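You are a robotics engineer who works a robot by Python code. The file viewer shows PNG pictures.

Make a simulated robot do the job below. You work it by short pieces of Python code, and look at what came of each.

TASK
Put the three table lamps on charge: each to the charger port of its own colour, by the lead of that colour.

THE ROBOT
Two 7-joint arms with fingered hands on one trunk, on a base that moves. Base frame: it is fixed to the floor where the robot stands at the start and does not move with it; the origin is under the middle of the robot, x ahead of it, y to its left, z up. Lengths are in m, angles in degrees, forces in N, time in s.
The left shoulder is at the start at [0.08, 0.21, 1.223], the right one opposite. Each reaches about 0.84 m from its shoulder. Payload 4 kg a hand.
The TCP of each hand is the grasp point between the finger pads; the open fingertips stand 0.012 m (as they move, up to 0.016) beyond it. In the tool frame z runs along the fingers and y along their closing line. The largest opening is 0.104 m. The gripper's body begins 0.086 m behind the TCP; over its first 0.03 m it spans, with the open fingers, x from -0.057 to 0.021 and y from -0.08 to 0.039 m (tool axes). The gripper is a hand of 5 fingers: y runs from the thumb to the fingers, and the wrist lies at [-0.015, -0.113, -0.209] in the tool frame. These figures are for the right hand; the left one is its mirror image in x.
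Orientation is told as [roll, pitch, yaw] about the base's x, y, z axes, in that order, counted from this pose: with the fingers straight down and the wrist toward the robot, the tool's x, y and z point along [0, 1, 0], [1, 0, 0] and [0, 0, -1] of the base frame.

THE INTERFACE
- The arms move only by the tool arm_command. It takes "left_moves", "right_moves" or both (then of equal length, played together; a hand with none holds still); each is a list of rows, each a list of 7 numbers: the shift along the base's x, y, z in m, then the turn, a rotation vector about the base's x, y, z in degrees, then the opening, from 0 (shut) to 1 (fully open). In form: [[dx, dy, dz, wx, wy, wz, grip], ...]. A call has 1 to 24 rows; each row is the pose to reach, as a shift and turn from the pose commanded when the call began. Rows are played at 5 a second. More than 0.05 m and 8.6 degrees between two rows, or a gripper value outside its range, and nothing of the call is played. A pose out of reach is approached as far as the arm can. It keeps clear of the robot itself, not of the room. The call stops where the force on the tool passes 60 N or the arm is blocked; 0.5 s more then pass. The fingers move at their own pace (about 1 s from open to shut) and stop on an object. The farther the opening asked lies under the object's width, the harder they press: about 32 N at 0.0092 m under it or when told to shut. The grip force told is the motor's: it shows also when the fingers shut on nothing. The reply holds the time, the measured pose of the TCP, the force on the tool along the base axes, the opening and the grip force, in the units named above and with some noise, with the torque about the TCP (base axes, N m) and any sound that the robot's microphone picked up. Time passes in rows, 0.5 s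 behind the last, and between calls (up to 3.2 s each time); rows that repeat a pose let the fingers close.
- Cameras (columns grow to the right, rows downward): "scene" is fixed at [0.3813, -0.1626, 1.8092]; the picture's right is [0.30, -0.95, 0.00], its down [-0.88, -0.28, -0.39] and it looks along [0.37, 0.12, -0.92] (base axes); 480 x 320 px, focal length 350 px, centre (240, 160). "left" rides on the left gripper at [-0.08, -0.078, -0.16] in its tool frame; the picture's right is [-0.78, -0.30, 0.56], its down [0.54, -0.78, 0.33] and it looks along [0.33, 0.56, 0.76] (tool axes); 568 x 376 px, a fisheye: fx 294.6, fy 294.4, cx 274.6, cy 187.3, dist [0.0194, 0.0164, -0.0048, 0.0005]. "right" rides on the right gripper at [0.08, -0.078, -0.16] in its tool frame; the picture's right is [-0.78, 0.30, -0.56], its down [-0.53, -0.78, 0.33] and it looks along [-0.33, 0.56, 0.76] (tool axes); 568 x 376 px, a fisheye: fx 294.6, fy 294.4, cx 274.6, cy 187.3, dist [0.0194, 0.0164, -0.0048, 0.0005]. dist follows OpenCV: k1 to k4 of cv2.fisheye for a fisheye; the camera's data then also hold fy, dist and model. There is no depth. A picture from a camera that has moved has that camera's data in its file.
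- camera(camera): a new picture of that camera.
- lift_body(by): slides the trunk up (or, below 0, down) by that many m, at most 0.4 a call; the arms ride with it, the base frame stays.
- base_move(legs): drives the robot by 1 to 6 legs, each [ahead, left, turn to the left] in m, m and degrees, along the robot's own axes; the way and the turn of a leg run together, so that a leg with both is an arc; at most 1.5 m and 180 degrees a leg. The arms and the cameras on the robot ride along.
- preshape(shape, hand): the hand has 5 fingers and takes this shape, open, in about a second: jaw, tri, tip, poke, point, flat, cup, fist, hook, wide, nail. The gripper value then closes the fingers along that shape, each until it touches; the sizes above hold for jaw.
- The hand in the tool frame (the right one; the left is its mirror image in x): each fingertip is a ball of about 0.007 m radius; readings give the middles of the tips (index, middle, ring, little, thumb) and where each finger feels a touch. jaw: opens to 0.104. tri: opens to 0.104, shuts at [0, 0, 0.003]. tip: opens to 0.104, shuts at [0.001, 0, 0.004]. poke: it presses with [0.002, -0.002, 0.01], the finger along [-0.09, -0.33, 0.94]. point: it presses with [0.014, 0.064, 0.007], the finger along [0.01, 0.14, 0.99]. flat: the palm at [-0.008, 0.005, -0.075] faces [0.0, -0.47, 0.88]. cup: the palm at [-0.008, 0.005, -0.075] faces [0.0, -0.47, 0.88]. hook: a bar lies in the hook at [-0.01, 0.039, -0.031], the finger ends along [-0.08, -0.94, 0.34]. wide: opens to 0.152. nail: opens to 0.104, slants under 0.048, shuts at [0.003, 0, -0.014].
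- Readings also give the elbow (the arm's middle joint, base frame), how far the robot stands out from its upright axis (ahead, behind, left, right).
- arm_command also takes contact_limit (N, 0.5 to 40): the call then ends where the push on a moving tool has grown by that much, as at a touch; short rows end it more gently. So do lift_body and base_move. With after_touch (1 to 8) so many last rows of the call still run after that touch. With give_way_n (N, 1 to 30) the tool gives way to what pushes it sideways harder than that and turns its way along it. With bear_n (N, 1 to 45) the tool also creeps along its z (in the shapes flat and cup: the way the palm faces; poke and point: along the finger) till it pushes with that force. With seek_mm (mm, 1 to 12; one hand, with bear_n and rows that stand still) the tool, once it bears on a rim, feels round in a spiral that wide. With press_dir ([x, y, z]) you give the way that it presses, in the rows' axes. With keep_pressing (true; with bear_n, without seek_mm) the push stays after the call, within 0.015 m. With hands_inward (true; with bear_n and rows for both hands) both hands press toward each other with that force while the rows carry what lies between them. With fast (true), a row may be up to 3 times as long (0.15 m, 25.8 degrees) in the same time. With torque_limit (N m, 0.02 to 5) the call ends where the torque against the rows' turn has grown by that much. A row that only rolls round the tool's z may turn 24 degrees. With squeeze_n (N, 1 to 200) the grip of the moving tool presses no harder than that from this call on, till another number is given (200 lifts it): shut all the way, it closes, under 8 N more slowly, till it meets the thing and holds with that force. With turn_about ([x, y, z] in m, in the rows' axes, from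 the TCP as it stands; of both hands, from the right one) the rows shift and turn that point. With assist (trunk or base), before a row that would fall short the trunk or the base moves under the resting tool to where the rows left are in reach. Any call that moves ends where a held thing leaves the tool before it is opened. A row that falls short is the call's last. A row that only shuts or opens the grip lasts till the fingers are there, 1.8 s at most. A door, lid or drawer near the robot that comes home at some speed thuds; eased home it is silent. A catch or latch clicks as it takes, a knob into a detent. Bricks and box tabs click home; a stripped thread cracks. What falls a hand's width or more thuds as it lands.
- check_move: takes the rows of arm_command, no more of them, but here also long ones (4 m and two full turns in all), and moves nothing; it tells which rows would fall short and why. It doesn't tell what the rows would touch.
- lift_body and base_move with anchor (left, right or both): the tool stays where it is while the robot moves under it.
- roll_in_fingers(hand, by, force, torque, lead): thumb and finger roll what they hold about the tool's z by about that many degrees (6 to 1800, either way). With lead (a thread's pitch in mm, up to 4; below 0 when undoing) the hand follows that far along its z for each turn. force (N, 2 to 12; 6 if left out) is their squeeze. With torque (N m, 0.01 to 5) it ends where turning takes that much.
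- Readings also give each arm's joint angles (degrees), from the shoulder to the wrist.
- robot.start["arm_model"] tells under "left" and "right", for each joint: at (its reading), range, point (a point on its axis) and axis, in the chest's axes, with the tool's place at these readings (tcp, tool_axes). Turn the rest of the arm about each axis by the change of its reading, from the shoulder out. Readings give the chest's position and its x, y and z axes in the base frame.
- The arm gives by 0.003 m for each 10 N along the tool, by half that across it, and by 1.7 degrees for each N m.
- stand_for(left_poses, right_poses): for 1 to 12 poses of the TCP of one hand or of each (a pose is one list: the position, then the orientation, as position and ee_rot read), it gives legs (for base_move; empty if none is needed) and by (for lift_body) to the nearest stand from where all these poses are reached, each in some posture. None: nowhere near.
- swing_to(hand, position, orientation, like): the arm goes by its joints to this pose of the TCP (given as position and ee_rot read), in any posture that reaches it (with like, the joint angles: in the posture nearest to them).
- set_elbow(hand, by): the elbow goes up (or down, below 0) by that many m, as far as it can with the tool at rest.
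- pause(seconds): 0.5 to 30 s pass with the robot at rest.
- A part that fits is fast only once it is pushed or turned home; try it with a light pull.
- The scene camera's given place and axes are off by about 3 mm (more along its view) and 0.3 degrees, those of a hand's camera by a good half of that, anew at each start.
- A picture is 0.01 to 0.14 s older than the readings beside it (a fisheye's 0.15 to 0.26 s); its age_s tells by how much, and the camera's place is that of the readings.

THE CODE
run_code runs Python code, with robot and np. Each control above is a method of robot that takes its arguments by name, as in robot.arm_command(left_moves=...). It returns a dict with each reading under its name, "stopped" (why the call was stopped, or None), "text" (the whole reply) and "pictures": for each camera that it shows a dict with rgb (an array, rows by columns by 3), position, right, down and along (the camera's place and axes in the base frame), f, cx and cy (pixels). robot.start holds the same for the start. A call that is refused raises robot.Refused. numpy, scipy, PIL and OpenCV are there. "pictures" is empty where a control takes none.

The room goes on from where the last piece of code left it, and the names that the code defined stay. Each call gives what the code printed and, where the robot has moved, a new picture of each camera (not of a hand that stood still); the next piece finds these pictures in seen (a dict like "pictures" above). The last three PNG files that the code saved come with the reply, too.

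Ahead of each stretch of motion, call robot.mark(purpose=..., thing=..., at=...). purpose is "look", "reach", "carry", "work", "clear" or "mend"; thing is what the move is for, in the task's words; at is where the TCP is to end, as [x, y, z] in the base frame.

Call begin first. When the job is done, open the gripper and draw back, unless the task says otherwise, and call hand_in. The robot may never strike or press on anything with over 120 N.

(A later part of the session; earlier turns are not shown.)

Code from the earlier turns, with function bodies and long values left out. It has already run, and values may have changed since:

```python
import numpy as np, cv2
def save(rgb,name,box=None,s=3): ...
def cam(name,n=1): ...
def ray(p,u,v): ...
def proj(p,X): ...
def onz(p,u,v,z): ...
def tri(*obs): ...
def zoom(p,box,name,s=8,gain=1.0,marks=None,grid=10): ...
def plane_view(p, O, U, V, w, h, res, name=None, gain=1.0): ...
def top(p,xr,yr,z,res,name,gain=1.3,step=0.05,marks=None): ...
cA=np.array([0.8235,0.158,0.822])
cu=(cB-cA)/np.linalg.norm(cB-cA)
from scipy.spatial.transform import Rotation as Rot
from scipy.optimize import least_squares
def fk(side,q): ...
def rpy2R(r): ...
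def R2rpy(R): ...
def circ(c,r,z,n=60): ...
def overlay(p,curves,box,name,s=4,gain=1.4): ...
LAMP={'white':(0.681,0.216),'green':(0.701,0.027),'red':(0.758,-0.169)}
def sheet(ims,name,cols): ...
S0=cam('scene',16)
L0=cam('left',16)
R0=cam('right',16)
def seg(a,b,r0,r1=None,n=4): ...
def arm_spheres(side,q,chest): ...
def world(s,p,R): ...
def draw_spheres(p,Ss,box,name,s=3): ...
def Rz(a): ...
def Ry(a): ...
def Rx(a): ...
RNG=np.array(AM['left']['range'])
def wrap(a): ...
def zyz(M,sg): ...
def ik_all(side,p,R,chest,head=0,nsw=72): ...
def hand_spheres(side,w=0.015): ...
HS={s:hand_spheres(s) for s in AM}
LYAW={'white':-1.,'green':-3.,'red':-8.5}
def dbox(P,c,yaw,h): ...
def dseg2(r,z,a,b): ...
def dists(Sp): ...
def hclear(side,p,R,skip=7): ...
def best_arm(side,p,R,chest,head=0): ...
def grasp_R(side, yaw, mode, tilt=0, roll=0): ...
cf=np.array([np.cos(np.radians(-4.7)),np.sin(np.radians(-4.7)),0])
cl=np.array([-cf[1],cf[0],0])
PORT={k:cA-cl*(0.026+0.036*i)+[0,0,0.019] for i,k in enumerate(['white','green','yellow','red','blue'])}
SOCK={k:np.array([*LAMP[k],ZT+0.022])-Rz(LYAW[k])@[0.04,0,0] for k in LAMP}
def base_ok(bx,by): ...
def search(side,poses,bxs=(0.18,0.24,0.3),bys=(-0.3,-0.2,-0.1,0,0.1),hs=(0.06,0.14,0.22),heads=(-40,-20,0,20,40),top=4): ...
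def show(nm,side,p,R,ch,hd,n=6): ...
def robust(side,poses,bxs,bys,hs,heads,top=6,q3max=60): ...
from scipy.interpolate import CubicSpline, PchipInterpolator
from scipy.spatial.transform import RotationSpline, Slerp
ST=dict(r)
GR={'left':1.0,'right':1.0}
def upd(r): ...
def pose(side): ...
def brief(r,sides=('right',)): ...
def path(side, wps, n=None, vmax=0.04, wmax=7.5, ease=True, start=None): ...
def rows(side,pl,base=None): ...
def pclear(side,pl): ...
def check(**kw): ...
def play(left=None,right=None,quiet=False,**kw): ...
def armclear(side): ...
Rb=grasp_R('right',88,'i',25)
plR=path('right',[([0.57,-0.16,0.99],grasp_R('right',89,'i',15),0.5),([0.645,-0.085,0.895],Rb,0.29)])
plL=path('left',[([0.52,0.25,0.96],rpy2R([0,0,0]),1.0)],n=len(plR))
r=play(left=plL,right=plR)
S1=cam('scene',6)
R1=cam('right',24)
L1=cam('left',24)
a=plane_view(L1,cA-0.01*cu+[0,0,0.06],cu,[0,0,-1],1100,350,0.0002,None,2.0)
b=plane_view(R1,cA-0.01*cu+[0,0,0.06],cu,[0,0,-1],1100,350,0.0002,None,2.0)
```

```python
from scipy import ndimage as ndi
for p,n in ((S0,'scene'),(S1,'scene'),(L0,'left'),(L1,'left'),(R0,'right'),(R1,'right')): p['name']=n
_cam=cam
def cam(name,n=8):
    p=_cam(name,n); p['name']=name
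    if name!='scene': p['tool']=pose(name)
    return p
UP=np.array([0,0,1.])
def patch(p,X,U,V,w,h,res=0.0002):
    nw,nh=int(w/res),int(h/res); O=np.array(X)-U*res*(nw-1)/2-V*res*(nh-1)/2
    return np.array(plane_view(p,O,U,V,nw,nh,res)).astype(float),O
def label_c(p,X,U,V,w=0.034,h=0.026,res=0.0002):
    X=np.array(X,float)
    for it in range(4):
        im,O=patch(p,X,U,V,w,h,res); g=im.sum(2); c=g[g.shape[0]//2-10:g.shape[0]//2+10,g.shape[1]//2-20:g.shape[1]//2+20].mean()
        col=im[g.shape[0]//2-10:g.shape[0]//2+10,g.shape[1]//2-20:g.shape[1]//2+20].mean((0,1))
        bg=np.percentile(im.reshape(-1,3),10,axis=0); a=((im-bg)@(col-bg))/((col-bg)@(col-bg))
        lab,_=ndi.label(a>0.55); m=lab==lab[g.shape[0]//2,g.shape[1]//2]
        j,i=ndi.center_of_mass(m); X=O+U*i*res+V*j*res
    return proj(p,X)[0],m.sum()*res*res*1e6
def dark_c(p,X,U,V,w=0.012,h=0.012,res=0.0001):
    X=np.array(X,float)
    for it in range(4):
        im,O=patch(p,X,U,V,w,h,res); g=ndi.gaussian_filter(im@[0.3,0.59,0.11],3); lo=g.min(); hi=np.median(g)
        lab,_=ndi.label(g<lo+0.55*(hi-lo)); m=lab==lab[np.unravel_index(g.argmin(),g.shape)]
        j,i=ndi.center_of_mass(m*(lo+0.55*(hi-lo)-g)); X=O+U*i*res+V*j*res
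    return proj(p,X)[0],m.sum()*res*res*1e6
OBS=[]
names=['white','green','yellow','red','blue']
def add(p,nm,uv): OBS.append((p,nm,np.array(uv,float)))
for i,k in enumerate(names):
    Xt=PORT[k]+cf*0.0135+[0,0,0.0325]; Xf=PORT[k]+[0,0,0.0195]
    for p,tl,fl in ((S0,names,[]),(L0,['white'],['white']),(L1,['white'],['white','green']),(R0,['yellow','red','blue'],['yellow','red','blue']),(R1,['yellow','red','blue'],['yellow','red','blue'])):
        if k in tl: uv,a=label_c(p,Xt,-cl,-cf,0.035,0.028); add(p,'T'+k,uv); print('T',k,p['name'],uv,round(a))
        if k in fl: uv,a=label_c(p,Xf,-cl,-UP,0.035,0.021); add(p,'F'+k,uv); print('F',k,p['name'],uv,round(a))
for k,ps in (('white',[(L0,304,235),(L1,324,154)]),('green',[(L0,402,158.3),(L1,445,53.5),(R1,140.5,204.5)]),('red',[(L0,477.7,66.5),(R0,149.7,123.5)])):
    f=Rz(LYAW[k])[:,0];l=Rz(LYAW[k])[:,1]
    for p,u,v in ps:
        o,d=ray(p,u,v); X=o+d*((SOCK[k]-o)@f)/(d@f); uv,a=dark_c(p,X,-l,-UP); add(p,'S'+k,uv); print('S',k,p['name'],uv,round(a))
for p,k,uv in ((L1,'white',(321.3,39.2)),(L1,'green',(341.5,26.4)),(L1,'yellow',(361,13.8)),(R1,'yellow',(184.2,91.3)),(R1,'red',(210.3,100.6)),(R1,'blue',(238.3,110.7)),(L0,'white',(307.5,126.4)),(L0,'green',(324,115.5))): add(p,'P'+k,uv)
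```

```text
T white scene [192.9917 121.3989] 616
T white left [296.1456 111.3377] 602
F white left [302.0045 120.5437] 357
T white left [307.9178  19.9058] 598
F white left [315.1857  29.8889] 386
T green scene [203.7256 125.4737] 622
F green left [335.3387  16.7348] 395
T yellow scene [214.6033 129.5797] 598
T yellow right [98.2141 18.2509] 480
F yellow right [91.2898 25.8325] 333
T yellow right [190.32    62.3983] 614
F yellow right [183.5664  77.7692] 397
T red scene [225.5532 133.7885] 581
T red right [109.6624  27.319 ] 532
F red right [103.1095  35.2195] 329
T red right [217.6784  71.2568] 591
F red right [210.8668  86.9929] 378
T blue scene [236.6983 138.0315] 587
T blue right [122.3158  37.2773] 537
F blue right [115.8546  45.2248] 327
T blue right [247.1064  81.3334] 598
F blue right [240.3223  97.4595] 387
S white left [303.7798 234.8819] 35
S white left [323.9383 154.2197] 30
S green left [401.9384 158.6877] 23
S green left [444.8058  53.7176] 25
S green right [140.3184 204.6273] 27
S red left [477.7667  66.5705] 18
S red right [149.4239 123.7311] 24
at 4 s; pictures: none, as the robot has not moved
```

```python
CC={n:np.zeros(6) for n in ('scene','left','right')}
def corr(p,c=None):
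    c=CC[p['name']] if c is None else c
    B=np.stack([p['right'],p['down'],p['along']],1); B2=B@Rot.from_rotvec(c[3:]).as_matrix()
    q=dict(p); q['position']=np.array(p['position'])+B@c[:3]; q['right'],q['down'],q['along']=B2.T; return q
def chg_pt(nm,c):
    # c: x,y,z of yellow port, yaw, pitch, label front dz, top dx, top dz
    i=names.index(nm[1:]); f=Rz(c[3])[:,0]; l=Rz(c[3])[:,1]; X=c[:3]-l*(i-2)*c[4]
    return X+{'P':0*f,'F':UP*c[5],'T':f*c[6]+UP*c[7]}[nm[0]]
CH=np.r_[PORT['yellow'],-4.7,0.036,0.0195,0.0135,0.0325]; PT={}
def bundle(obs,verbose=True):
    global CH
    free=sorted({o[1] for o in obs if not(o[1][0] in 'PFT' and o[1][1:] in names)})
    pics=[]
    for o in obs:
        if not any(o[0] is q for q in pics): pics.append(o[0])
    pi=[[o[0] is q for q in pics].index(True) for o in obs]
    X0=[PT.get(n,None) if n in PT else tri(*[(o[0],*o[2]) for o in obs if o[1]==n])[0] for n in free]
    x0=np.r_[CC['scene'],CC['left'],CC['right'],CH,np.ravel(X0),np.zeros(6*len(pics))]
    sg={'scene':np.r_[0.003,0.003,0.005,[np.radians(0.3)]*3],'left':np.r_[[0.0018]*3,[np.radians(0.18)]*3]}; sg['right']=sg['left']
    sp=np.r_[[0.0004]*3,[np.radians(0.08)]*3]
    def f(x,raw=False):
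        cs={'scene':x[:6],'left':x[6:12],'right':x[12:18]}; ch=x[18:26]; X=x[26:26+3*len(free)].reshape(-1,3); pp=x[26+3*len(free):].reshape(-1,6)
        cp=[corr(q,cs[q['name']]+(pp[i] if q['name']!='scene' else 0)) for i,q in enumerate(pics)]
        e=[proj(cp[k],X[free.index(o[1])] if o[1] in free else chg_pt(o[1],ch))[0]-o[2] for o,k in zip(obs,pi)]
        if raw: return np.array(e)
        return np.r_[np.ravel(e)/0.3,np.concatenate([cs[n]/sg[n] for n in cs]),np.ravel(pp/sp)]
    s=least_squares(f,x0,x_scale=0.001,loss='soft_l1',f_scale=2); x=s.x
    CC['scene'],CC['left'],CC['right']=x[:6],x[6:12],x[12:18]; CH=x[18:26]
    sd=np.sqrt(np.diag(np.linalg.pinv(s.jac.T@s.jac)))
    for i,n in enumerate(free): PT[n]=x[26+3*i:29+3*i]
    if verbose:
        for n in CC: print(n,CC[n][:3]*1000,np.degrees(CC[n][3:]))
        print('charger',CH,sd[18:21]*1000)
        for i,n in enumerate(free): print(n,PT[n],(sd[26+3*i:29+3*i]*1000).round(1))
        e=f(x,True); print('rms',np.sqrt((e**2).mean()),'worst',[(obs[i][1],obs[i][0]['name'],e[i].round(1)) for i in np.argsort(-np.linalg.norm(e,axis=1))[:4]])
    return s
s=bundle(OBS)
# check with the fingertips
pr,Rr=pose('right'); tips=np.array(ST['right_fingertips'])@Rr.T+pr
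def sph_outline(p,c,r,n=40):
    d=c-p['position'];d/=np.linalg.norm(d);a=np.cross(d,[0.3,0.5,0.8]);a/=np.linalg.norm(a);b=np.cross(d,a);t=np.linspace(0,2*np.pi,n)
    return c+r*(np.outer(np.cos(t),a)+np.outer(np.sin(t),b))
overlay(corr(R1),[sph_outline(R1,tips[i],0.007) for i in (0,4)],(215,195,315,290),'a.png',9)
```

```text
scene [-0.1624  0.4277  1.1879] [-0.1023 -0.008  -0.0701]
left [0.1439 0.2218 1.1513] [-0.059   0.0259  0.0155]
right [ 0.4238  0.0386 -0.7745] [0.0359 0.0314 0.0193]
charger [ 0.8101  0.0602  0.8441 -5.0833  0.0359  0.0202  0.0151  0.0324] [2.2909 1.4732 2.2897]
Sgreen [0.658  0.0304 0.8447] [1.6 1.4 2.1]
Sred [ 0.7135 -0.1625  0.8463] [2.1 1.7 2.6]
Swhite [0.6376 0.2175 0.8454] [2.2 1.8 3.1]
rms 0.12076778415734689 worst [('Tyellow', 'right', array([-0.6, -0.3])), ('Pgreen', 'left', array([0.1, 0.3])), ('Pgreen', 'left', array([-0.3, -0.1])), ('Pwhite', 'left', array([-0. , -0.2]))]
at 4 s; pictures: a.png
```

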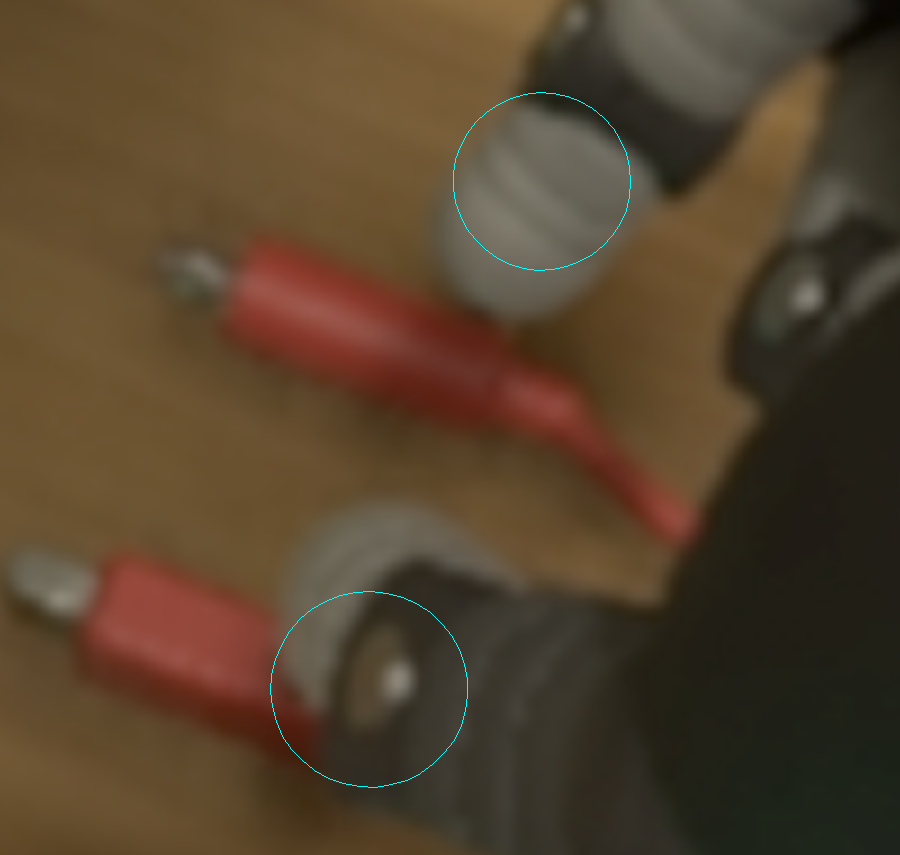

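```python
r=upd(robot.pause(seconds=0.5)); brief(r); print(r['right_fingertips'])
R2=cam('right',8)
pr,Rr=pose('right'); tips=np.array(ST['right_fingertips'])@Rr.T+pr
overlay(corr(R2),[sph_outline(R2,tips[i],0.007) for i in (0,4)],(215,195,315,290),'a.png',9)
sheet([top(corr(p),(0.62,0.70),(-0.115,-0.04),0.829,0.00016,None,1.3,0.01) for p in (S0,L0,R0,L1,R2)],'b.png',3)
print(tri((corr(L1),483,23),(corr(R1),235.5,225),(corr(L0),441,124),(corr(S0),235,190)))
```

```text
stopped: None t 4.6
  right [0.6437, -0.084, 0.8946] [24.8, -0.2, -2.3] F [-0.1, -0.8, 0.2] T [0.0, 0.03, 0.0] w 0.028 gf 0.1 
   q [21.4, 43.5, -44.4, 70.5, 34.0, -59.2, 31.1] E [0.2568, -0.296, 0.9991]
  # left_mean force: [-0.03, 0.19, 0.0]
  # right_mean force: [-0.21, -0.13, 0.11]
[[0.0005, 0.0226, 0.0042], [-0.0089, -0.004, -0.047], [-0.025, -0.0074, -0.0546], [-0.0363, -0.0083, -0.0618], [0.0005, -0.0231, 0.0027]]
(array([ 0.6783, -0.0533,  0.8275]), [0.4, 0.5, 0.3, 0.7])
at 5 s; pictures: scene, a.png, b.png
```

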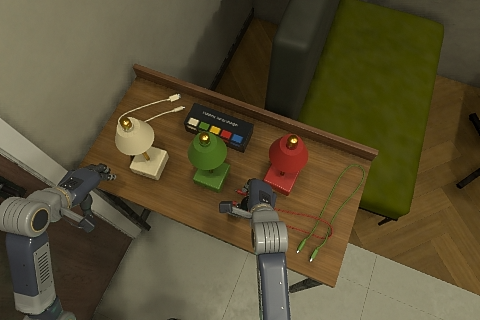

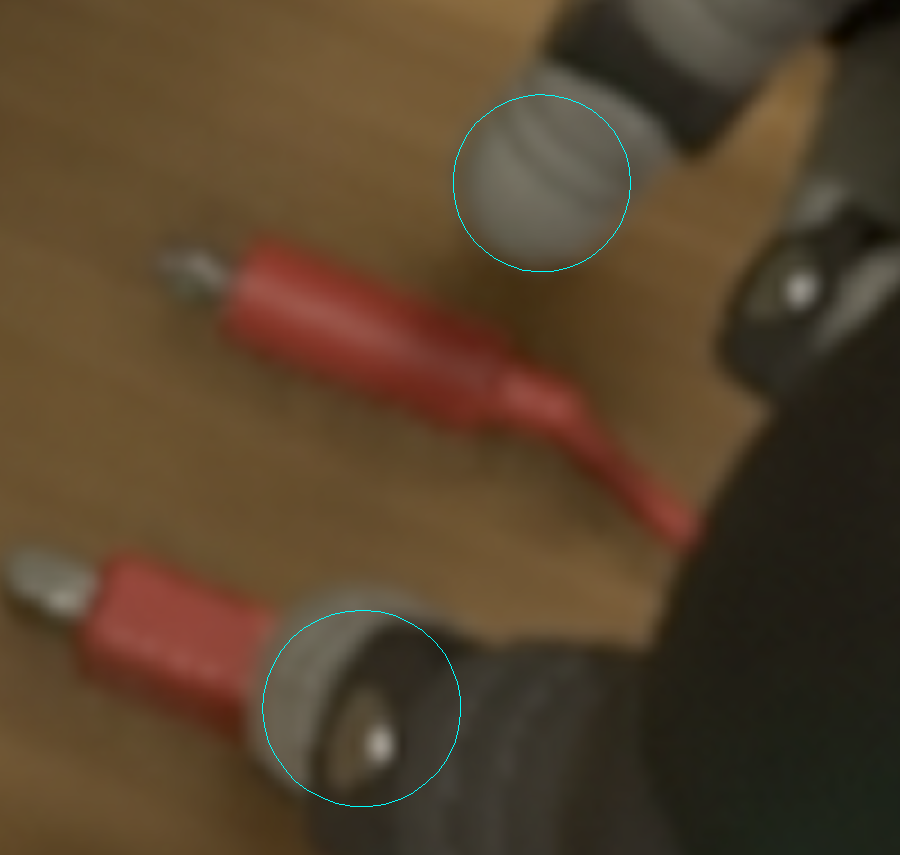

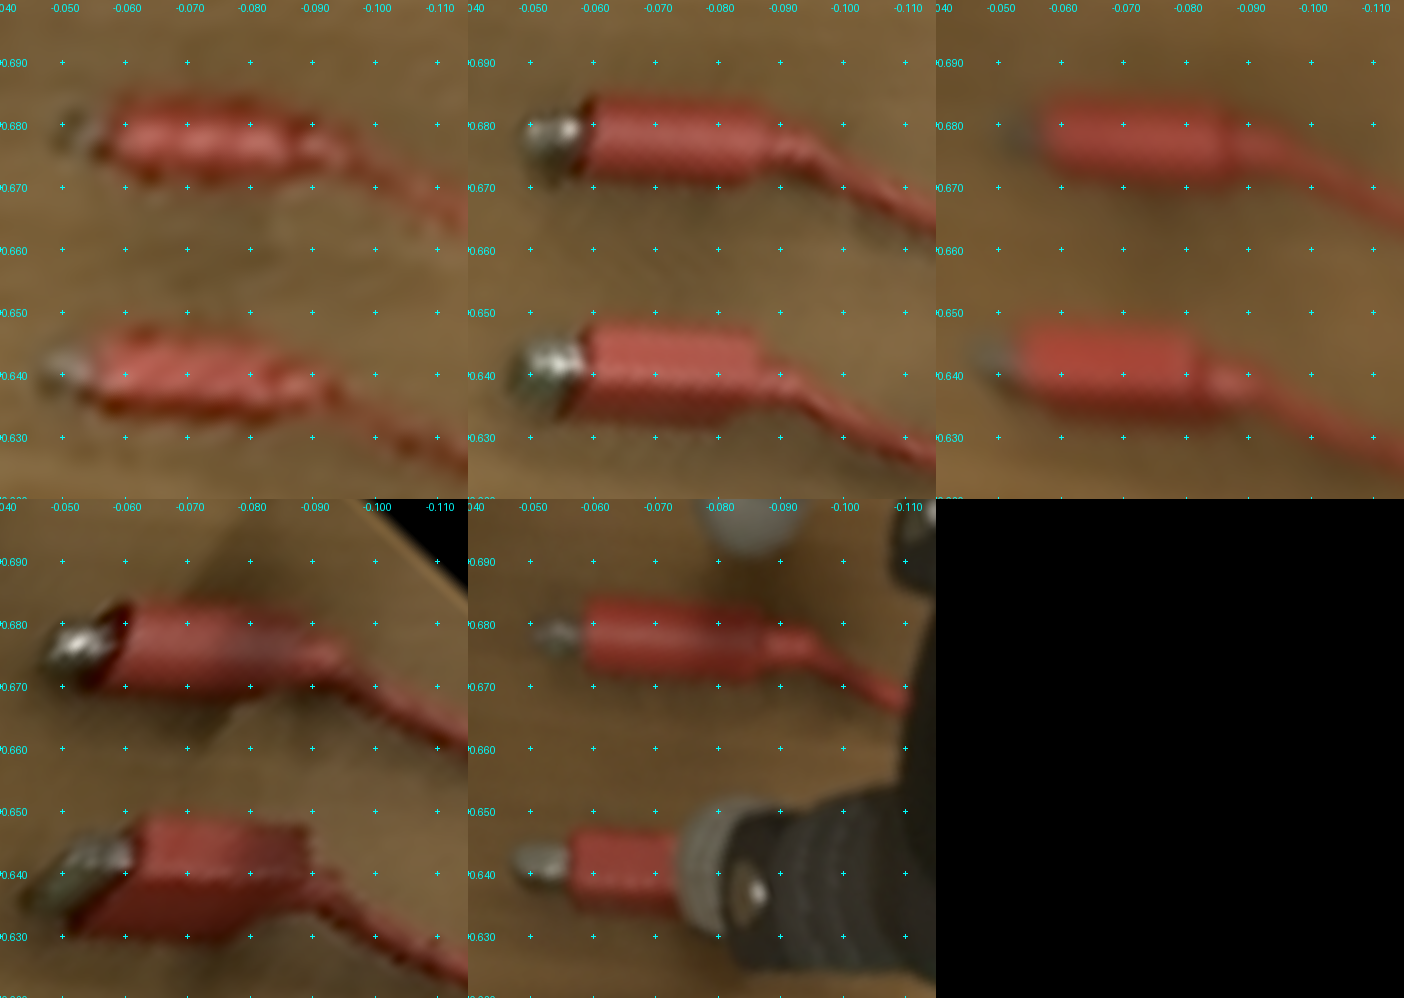

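```python
L2=cam('left',16)
print(np.abs(L2['rgb'].astype(float)-L1['rgb']).mean(), label_c(L2,PORT['white']+[0,0,0.02],-cl,-UP,0.035,0.021), dark_c(corr(L2),PT['Sgreen'],-cl,-UP))
def best_arm(side,p,R,chest,head=0):
    Q,E,SW=ik_all(side,p,R,chest,head)
    if len(Q)==0: return None
    S,W=SW; t=np.linspace(0,1,13)[None,:,None]
    A=np.concatenate([S+(E[:,None]-S)*t,E[:,None]+(W-E[:,None])*t],1)
    rad=np.r_[np.full(13,0.048),np.interp(np.linspace(0,1,13),[0,0.3,0.8,0.9,1],[0.048,0.04,0.033,0.035,0.042])]
    Sp=np.concatenate([A,np.broadcast_to(rad[None,:,None],A.shape[:2]+(1,))],2)
    D=dists(Sp); c=np.min([d.min(1) for d in D.values()],0)
    return Q,E,c,np.minimum(Q-RNG[:,0],RNG[:,1]-Q).min(1)
def refresh():
    global cf,cl
    cf=Rz(CH[3])[:,0];cl=Rz(CH[3])[:,1]
    for k in names: PORT[k]=chg_pt('P'+k,CH)
    for k in LAMP:
        SOCK[k]=PT['S'+k]
refresh()
Rp=grasp_R('right',CH[3],'i',-8)
for q3m in (60,35):
  res=robust('right',[(PORT['red']-d*cf+[0,0,0.004],Rp) for d in (0.02,0.036)],(0.18,0.2,0.22,0.24,0.26,0.28),(0.06,0.1,0.14),(0.16,0.19,0.22),(20,30,40,50),top=6,q3max=q3m)
res=robust('right',[(PORT['green']-d*cf+[0,0,0.004],Rp) for d in (0.02,0.036)],(0.24,0.26,0.28,0.3,0.32,0.34),(0.02,0.06,0.1,0.14),(0.16,0.19,0.22),(20,30,40,50),top=6,q3max=60)
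```

```text
1.6113010063929678 (array([315.2947,  29.9218]), np.float64(383.72)) (array([444.9432,  53.9021]), np.float64(23.570000000000004))
  c 23 base 0.18 0.14 h 0.22 hd 50 [array([ 41.,  34.,  -2.,  27., -33., -81., 114.]), array([ 39.,  30.,   0.,  34., -34., -83., 113.])]
  c 17 base 0.20 0.14 h 0.22 hd 50 [array([ 39.,  28.,   0.,  36., -34., -84., 113.]), array([ 38.,  25.,   2.,  41., -34., -85., 112.])]
  c 16 base 0.18 0.10 h 0.22 hd 50 [array([ 35.,  37.,  -2.,  23., -30., -83., 119.]), array([ 34.,  32.,  -1.,  30., -31., -85., 118.])]
  c 16 base 0.20 0.14 h 0.22 hd 40 [array([ 24.,  35.,   3.,  25., -34., -83., 117.]), array([ 25.,  31.,  -2.,  32., -30., -86., 117.])]
  c 11 base 0.18 0.14 h 0.19 hd 50 [array([ 40.,  31.,   1.,  38., -34., -88., 109.]), array([ 38.,  27.,   3.,  44., -35., -89., 108.])]
  c 11 base 0.22 0.14 h 0.22 hd 50 [array([ 38.,  24.,   2.,  42., -34., -85., 112.]), array([ 36.,  20.,   5.,  47., -35., -87., 111.])]
  c 24 base 0.20 0.14 h 0.22 hd 40 [array([ 24.,  35.,   3.,  25., -34., -83., 117.]), array([ 25.,  31.,  -2.,  32., -30., -86., 117.])]
  c 23 base 0.18 0.10 h 0.22 hd 50 [array([ 35.,  37.,  -2.,  23., -30., -83., 119.]), array([ 34.,  32.,  -1.,  30., -31., -85., 118.])]
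  c 20 base 0.18 0.14 h 0.19 hd 40 [array([ 25.,  37.,   3.,  28., -34., -87., 114.]), array([ 26.,  33.,  -3.,  35., -30., -90., 114.])]
  c 14 base 0.20 0.14 h 0.19 hd 30 [array([ 12.,  41.,  -1.,  23., -30., -87., 119.]), array([ 11.,  36.,   0.,  30., -30., -90., 118.])]
  c 13 base 0.18 0.10 h 0.19 hd 40 [array([ 21.,  41.,   1.,  22., -31., -87., 119.]), array([ 19.,  36.,   3.,  30., -32., -90., 118.])]
  c 12 base 0.24 0.14 h 0.22 hd 30 [array([ 10.,  33.,   1.,  29., -31., -86., 120.]), array([  8.,  29.,   3.,  35., -31., -88., 120.])]
  c 19 base 0.34 0.10 h 0.22 hd 20 [array([-20.,  37.,  -2.,  23., -19., -92., 138.]), array([-22.,  33.,  -1.,  29., -19., -94., 139.])]
  c 16 base 0.32 0.02 h 0.22 hd 40 [array([ -5.,  34.,  -1.,  27., -17., -95., 141.]), array([ -7.,  31.,   1.,  31., -18., -97., 142.])]
  c 15 base 0.26 0.02 h 0.22 hd 50 [array([ 13.,  37.,  -2.,  22., -20., -91., 136.]), array([ 11.,  33.,   0.,  28., -21., -93., 136.])]
  c 15 base 0.34 0.06 h 0.22 hd 30 [array([-13.,  33.,  -3.,  29., -16., -95., 141.]), array([-15.,  30.,  -2.,  33., -16., -97., 142.])]
  c 14 base 0.28 0.02 h 0.22 hd 50 [array([ 10.,  32.,   1.,  30., -21., -94., 136.]), array([  8.,  29.,   3.,  34., -22., -96., 136.])]
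  c 14 base 0.28 0.06 h 0.22 hd 40 [array([  3.,  35.,  -3.,  25., -19., -92., 136.]), array([  2.,  32.,  -1.,  31., -20., -94., 136.])]
at 5 s; pictures: none, as the robot has not moved
```

```python
robot.mark(purpose='reach',thing='red lead, lamp end',at=[0.644,-0.084,0.895])
r=upd(robot.base_move(legs=[[0.243,0.042,40]],anchor='both')); brief(r,('left','right')); print(r['robot x, y, heading'],r['chest position'],r['stands out'])
```

```text
stopped: None t 10.8
  left [0.5181, 0.252, 0.9605] [0.0, 0.1, 0.2] F [0.9, 0.3, -0.2] T [-0.02, 0.0, 0.0] w 0.1038 gf 0.0 
   q [-32.5, 22.6, -25.3, 116.7, -1.9, -102.0, 18.1] E [0.2327, 0.3578, 0.94]
  right [0.6443, -0.0804, 0.8959] [25.1, 0.1, -1.9] F [0.1, -0.2, -0.1] T [0.0, -0.01, 0.01] w 0.028 gf 0.0 
   q [95.5, -2.0, 2.9, 119.4, 46.1, -106.6, -29.4] E [0.3883, 0.04, 0.9247]
[0.21, 0.1244, 40.1] [0.2115, 0.1212, 1.2228] [0.401, 0.27, 0.298, 0.519]
at 11 s; pictures: scene
```

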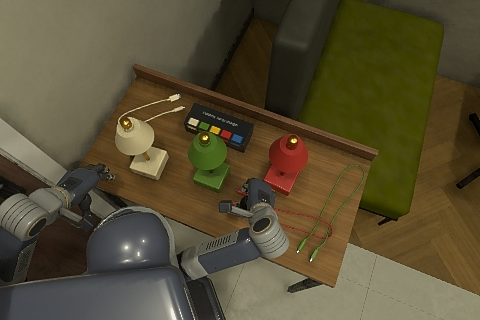

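```python
r=upd(robot.lift_body(by=0.2,anchor='both')); brief(r,('left','right')); print(r['robot x, y, heading'],r['chest position'],r['stands out'],r['trunk travel left (down, up)'])
R3=cam('right',12);L3=cam('left',12);S3=cam('scene',6)
sheet([top(corr(p),(0.62,0.70),(-0.115,-0.04),0.829,0.00016,None,1.3,0.01) for p in (R2,R3,L2,L3)],'b.png',2)
```

```text
stopped: None t 14.3
  left [0.519, 0.2532, 0.9581] [0.0, 0.1, 0.2] F [-0.4, 0.3, -0.5] T [-0.02, -0.01, 0.0] w 0.1038 gf 0.0 
   q [-29.8, -0.2, -24.2, 95.2, -9.9, -59.3, 16.4] E [0.1131, 0.3377, 1.1245]
  right [0.6449, -0.0805, 0.895] [25.0, 0.0, -1.9] F [-0.6, 0.4, -0.7] T [-0.01, 0.0, 0.01] w 0.028 gf 0.0 
   q [94.8, -9.5, 2.9, 85.9, 45.5, -76.7, -58.0] E [0.3663, 0.0729, 1.1284]
[0.2099, 0.1244, 40.1] [0.2112, 0.1217, 1.422] [0.402, 0.27, 0.297, 0.52] [-0.797, 0.043]
at 14 s; pictures: scene, b.png
```

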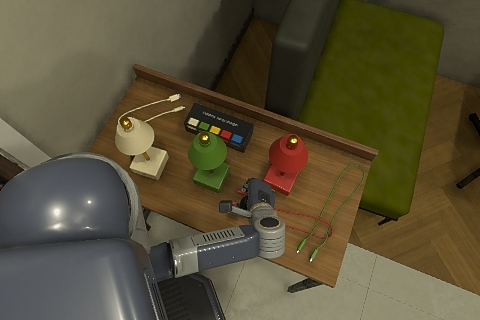

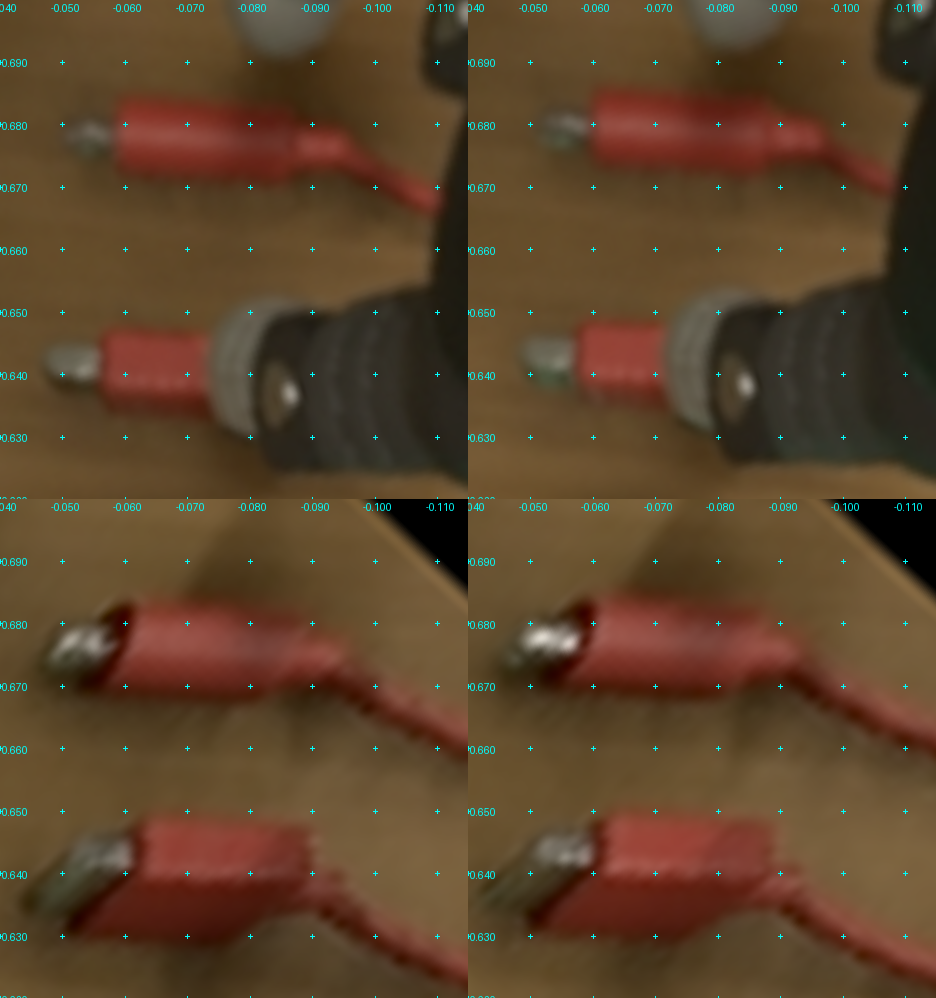

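```python
G=np.array([0.0005,0,0.0037])
def tcp_for(pin,R): return np.array(pin,float)-R@G
def settle(t=0.5): return upd(robot.pause(seconds=t))
Rb=grasp_R('right',87.5,'i',25)
pin=np.array([0.6787,-0.079,0.830])
robot.mark(purpose='reach',thing='red lead, lamp end',at=list(tcp_for(pin,Rb)))
pl=path('right',[(tcp_for(pin+[-0.002,0,0.035],Rb),Rb,0.22),(tcp_for(pin+[0,0,0.011],Rb),Rb,0.22)],vmax=0.02)
pclear('right',pl)
r=play(right=pl); 
R4=cam('right',8); L4=cam('left',8)
def tipsW(side):
    p,R=pose(side); return np.array(ST[side+'_fingertips'])@R.T+p
print(tipsW('right')[[0,4]])
sheet([top(corr(p),(0.62,0.72),(-0.125,-0.04),0.829,0.00016,None,1.3,0.01,marks=tipsW('right')[[0,4]]) for p in (R4,L4)],'b.png',2)
```

```text
right 4 43:red 25:red_bas 14:red_bas 11:red_bas
stopped: None t 16.2
  right [0.6778, -0.0818, 0.8446] [25.2, 0.3, -2.4] F [1.1, -1.0, 0.2] T [0.04, 0.01, -0.02] w 0.0244 gf 0.1 
   q [91.7, -3.7, -0.1, 71.3, 47.6, -66.2, -60.0] E [0.3824, 0.0436, 1.1243]
  # right joints allow a turn about the tool's z of: [210.0, -100.0]
[[ 0.6977 -0.0806  0.8416]
 [ 0.659  -0.0792  0.8422]]
at 16 s; pictures: scene, right, b.png
```

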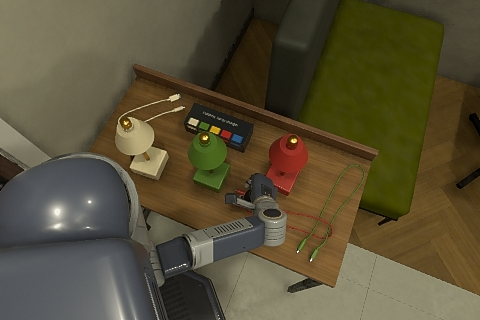

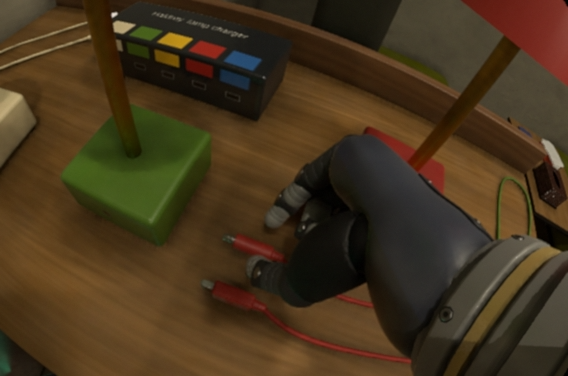

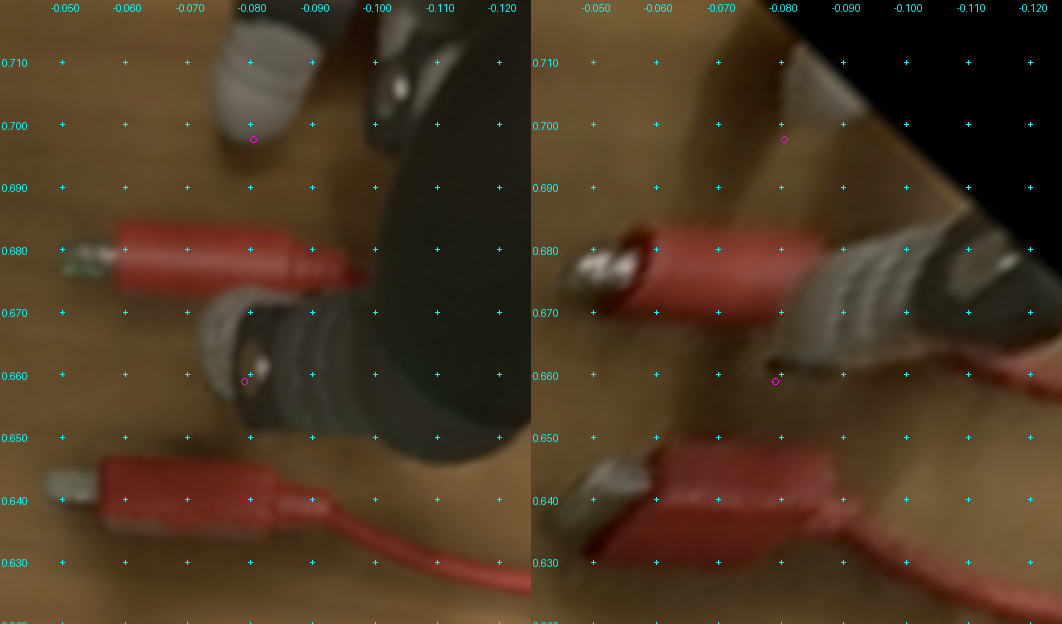

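```python
def lin(side,d,n,g=None,**kw):
    g=GR[side] if g is None else g
    rws=[[*map(float,np.array(d)*(i+1)/n),0,0,0,g] for i in range(n)]
    r=upd(robot.arm_command(**{side+'_moves':rws},**kw)); GR[side]=g; return r
rws=[[0,0.002,-0.004,0,0,0,0.22]]+[[0,0.002,-0.004-0.002*i,0,0,0,0.22] for i in range(1,8)]
r=upd(robot.arm_command(right_moves=rws,contact_limit=2.5)); brief(r); print(tipsW('right')[[0,4]])
```

```text
stopped: stopped in row 7 (right hand): the force on the tool changed by as much as was asked; the commanded pose now lies on the row's line, as far along as the tool got t 18.1
  right [0.6782, -0.0796, 0.8315] [25.2, 0.3, -2.4] F [0.1, 0.4, 0.3] T [-0.02, -0.03, -0.01] w 0.0245 gf 0.0 
   q [91.4, -3.4, 0.0, 68.6, 48.4, -64.5, -61.7] E [0.3838, 0.0436, 1.1247]
  # right_touch: [-, -, -, -, [-0.006, -0.0211, 0.0109]]
  # right joints allow a turn about the tool's z of: [200.0, -90.0]
  # stopped in row 7 (right hand): the force on the tool changed by as much as was asked; the commanded pose now lies on the row's line, as far along as the tool got
[[ 0.6981 -0.0784  0.8285]
 [ 0.6594 -0.077   0.8291]]
at 18 s; pictures: scene, right
```

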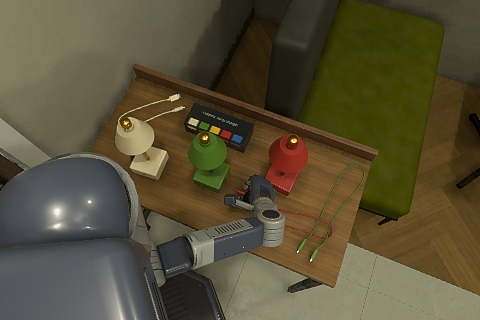

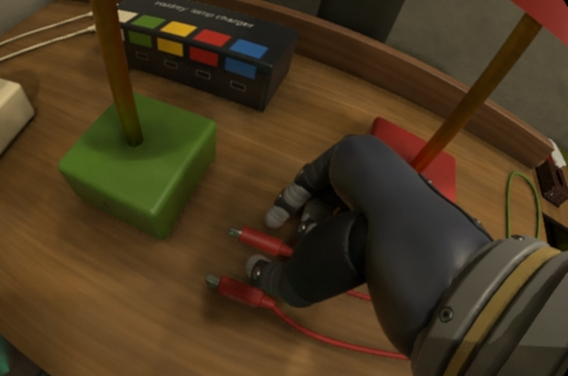

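```python
r=upd(robot.arm_command(right_moves=[[0,0,0.0002,0,0,0,0.0]]*2,squeeze_n=22)); GR['right']=0.0; brief(r); print(r['right_fingertips'])
R5=cam('right',8); L5=cam('left',8)
sheet([zoom(R5,(215,190,325,300),None,7,1.4),zoom(L5,(460,0,568,108),None,7,1.4)],'a.png',2)
```

```text
stopped: None t 19.8
  right [0.6782, -0.0793, 0.8366] [25.4, -0.1, -2.4] F [-0.4, 1.5, 8.6] T [0.01, -0.04, -0.04] w 0.0069 gf 21.4 
   q [91.4, -3.3, 0.0, 69.0, 48.6, -64.8, -61.6] E [0.3838, 0.0436, 1.1247]
  # right_touch: [[-0.0005, 0.007, 0.0078], -, -, -, [-0.0019, -0.003, 0.006]]
  # right joints allow a turn about the tool's z of: [200.0, -90.0]
[[0.0033, 0.0068, 0.0029], [-0.0084, -0.0039, -0.054], [-0.0253, -0.0084, -0.0625], [-0.0367, -0.0068, -0.0684], [0.0009, -0.0043, 0.0001]]
at 20 s; pictures: scene, right, a.png
```

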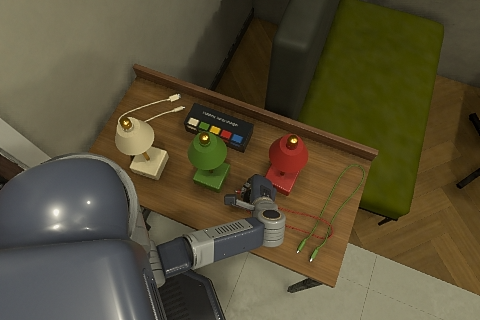

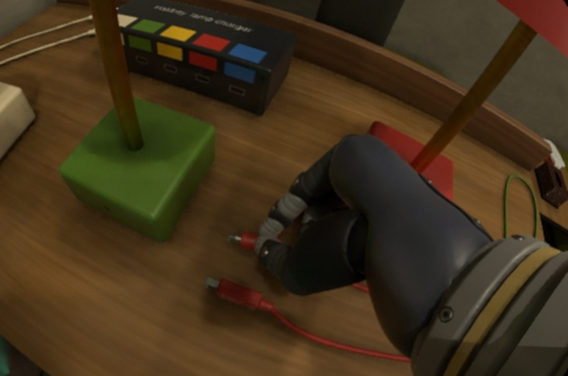

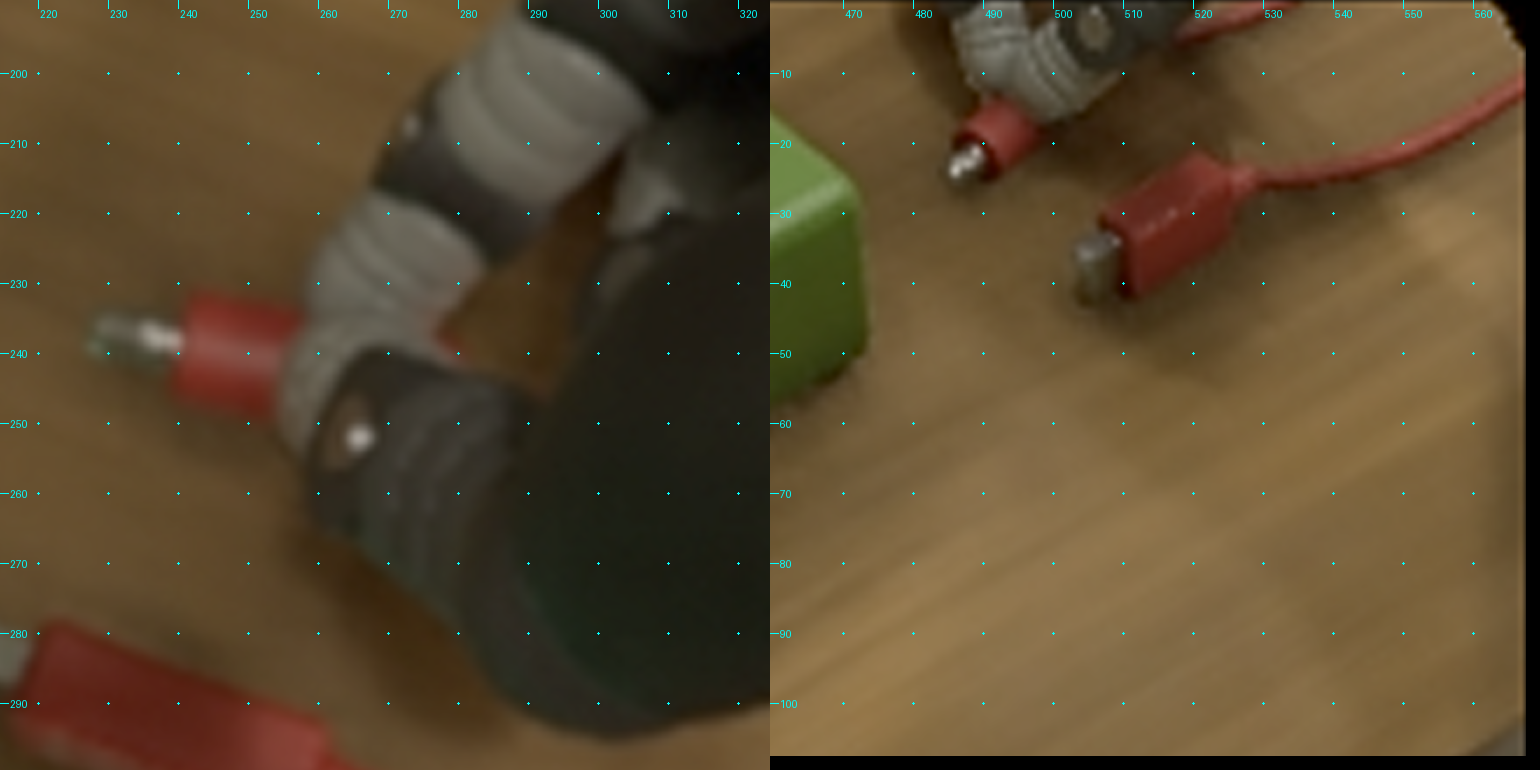

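```python
robot.mark(purpose='mend',thing='red lead, lamp end',at=[0.672,-0.074,0.875])
R_=grasp_R('right',85,'i',8)
p0,Rc=pose('right')
pl=[(p0+[0,0,0.001],Rc,0.2),(p0+[0,0,0.008],Rc,0.22)]+path('right',[([0.668,-0.072,0.875],R_,0.4)],start=(p0+[0,0,0.008],Rc,0.22),vmax=0.015,wmax=6)
r=play(right=pl)
r=upd(robot.preshape(shape='nail',hand='right')); GR['right']=1.0; brief(r); print(r['right_fingertips'])
for tilt in (0,8,15):
  for roll in (-20,-10,0,10,20):
    R=grasp_R('right',-8.5,'i',tilt,roll); p=SOCK['red']-Rz(-8.5)[:,0]*0.02
    Sp=world(HS['right'],p,R); D=dists(Sp[Sp[:,3]>0.0089]); b=best_arm('right',p,R,np.array(ST['chest position']),40)
    m=(np.abs(b[0][:,2])<45)&(b[0][:,5]<0)
    print(tilt,roll,{a:int(D[a].min()*1000) for a in ('green','red','red_base','table')},'arm',(b[2][m].min()*1000).round(),(b[2][m].max()*1000).round(),b[0][m][np.abs(b[0][m][:,2]).argmin()].round())
```

```text
stopped: None t 21.7
  right [0.6653, -0.0714, 0.8727] [7.9, -0.2, -5.2] F [0.1, -0.2, -0.6] T [-0.01, -0.03, -0.01] w 0.0383 gf 0.0 
   q [87.5, -17.9, -5.1, 91.5, 33.5, -51.3, -50.9] E [0.331, 0.0923, 1.1425]
  # right joints allow a turn about the tool's z of: [180.0, -160.0]
stopped: None t 22.6
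  right [0.6652, -0.0713, 0.8725] [7.9, -0.1, -5.2] F [-0.2, 0.2, 0.8] T [0.02, -0.04, 0.0] w 0.0942 gf 0.0 
   q [87.6, -17.9, -5.1, 91.4, 33.5, -51.4, -51.0] E [0.331, 0.0923, 1.1425]
[[0.0001, 0.0546, 0.0025], [-0.0086, -0.0035, -0.0476], [-0.0255, -0.0066, -0.0555], [-0.0373, -0.0082, -0.0623], [-0.0006, -0.0593, 0.0018]]
0 -20 {'green': -48, 'red': 37, 'red_base': 11, 'table': 16} arm -46.0 -46.0 [ 33.   9.   7.  54. -58. -82. 118.]
0 -10 {'green': -44, 'red': 31, 'red_base': 10, 'table': 20} arm -42.0 -42.0 [ 55.   6. -12.  63. -46. -79. 109.]
0 0 {'green': -4, 'red': 15, 'red_base': 10, 'table': 24} arm -2.0 -2.0 [ 63.   4. -14.  69. -37. -76.  99.]
0 10 {'green': 36, 'red': -7, 'red_base': 8, 'table': 28} arm 39.0 39.0 [ 74.   5. -17.  72. -26. -74.  89.]
0 20 {'green': 78, 'red': -31, 'red_base': 7, 'table': 23} arm 21.0 21.0 [ 54.   6.  13.  72. -18. -73.  76.]
8 -20 {'green': -47, 'red': 46, 'red_base': 14, 'table': 16} arm -44.0 -44.0 [ 17.   3.  23.  59. -61. -77. 124.]
8 -10 {'green': -39, 'red': 40, 'red_base': 13, 'table': 20} arm -37.0 -37.0 [-97. -55.  39.  67.  37. -79. 171.]
8 0 {'green': -2, 'red': 17, 'red_base': 12, 'table': 24} arm 0.0 0.0 [-91. -61.  37.  73.  39. -69. 170.]
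8 10 {'green': 37, 'red': -8, 'red_base': 12, 'table': 28} arm 40.0 40.0 [-86. -65.  34.  76.  42. -56. 168.]
8 20 {'green': 77, 'red': -27, 'red_base': 11, 'table': 23} arm 46.0 46.0 [ 42.   1.  26.  77. -16. -66.  80.]
Traceback (most recent call last):
  File "code29", line 13, in <module>
    print(tilt,roll,{a:int(D[a].min()*1000) for a in ('green','red','red_base','table')},'arm',(b[2][m].min()*1000).round(),(b[2][m].max()*1000).round(),b[0][m][np.abs(b[0][m][:,2]).argmin()].round())
                                                                                                ~~~~~~~~~~~^^
ValueError: zero-size array to reduction operation minimum which has no identity
at 23 s; pictures: scene, right
```

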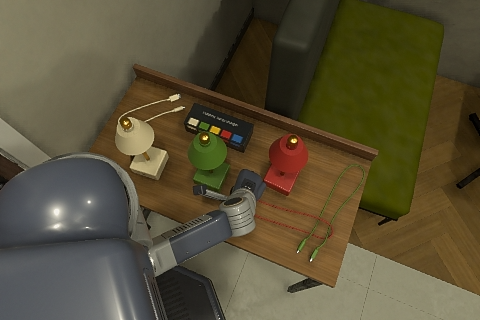

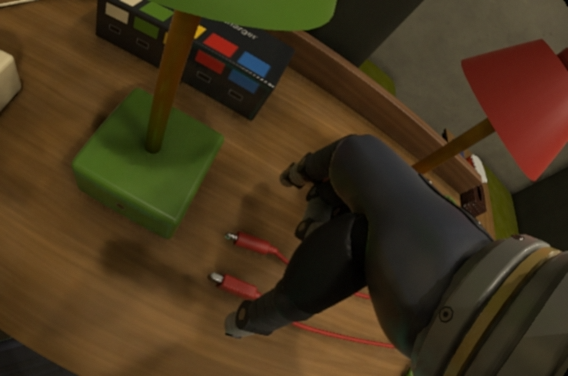

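```python
R6=cam('right',8)
top(corr(R6),(0.62,0.72),(-0.125,-0.04),0.8265,0.00016,'b.png',1.3,0.01)
robot.mark(purpose='reach',thing='red lead, lamp end',at=[0.678,-0.079,0.85])
R_=grasp_R('right',96,'i',12)
pl=path('right',[([0.674,-0.079,0.862],R_,0.23)],n=5)
r=play(right=pl); r=settle(); print(r['right_fingertips'],r['right_width'])
R7=cam('right',8); L7=cam('left',8); tips=tipsW('right'); print(tips)
sheet([overlay(corr(R7),[sph_outline(R7,tips[i],0.007) for i in (0,4)],(220,170,350,310),None,6),zoom(L7,(440,0,568,140),None,6,1.4)],'a.png',2)
```

```text
stopped: None t 28.7
  right [0.675, -0.0785, 0.8618] [12.1, 0.2, 5.9] F [0.1, 0.3, -0.2] T [-0.01, -0.02, 0.03] w 0.0312 gf 0.0 
   q [86.2, -8.8, -0.9, 82.6, 39.8, -62.8, -62.2] E [0.359, 0.0594, 1.1291]
  # right joints allow a turn about the tool's z of: [190.0, -140.0]
[[0.0031, 0.0178, -0.0141], [-0.0077, -0.0045, -0.0469], [-0.0255, -0.0066, -0.0555], [-0.0358, -0.0076, -0.0616], [0.0021, -0.0205, -0.0147]] 0.0234
[[ 0.6926 -0.0765  0.8763]
 [ 0.6724 -0.096   0.9062]
 [ 0.6723 -0.1153  0.9109]
 [ 0.6724 -0.1267  0.9147]
 [ 0.6547 -0.0815  0.8768]]
at 29 s; pictures: scene, right, b.png, a.png
```

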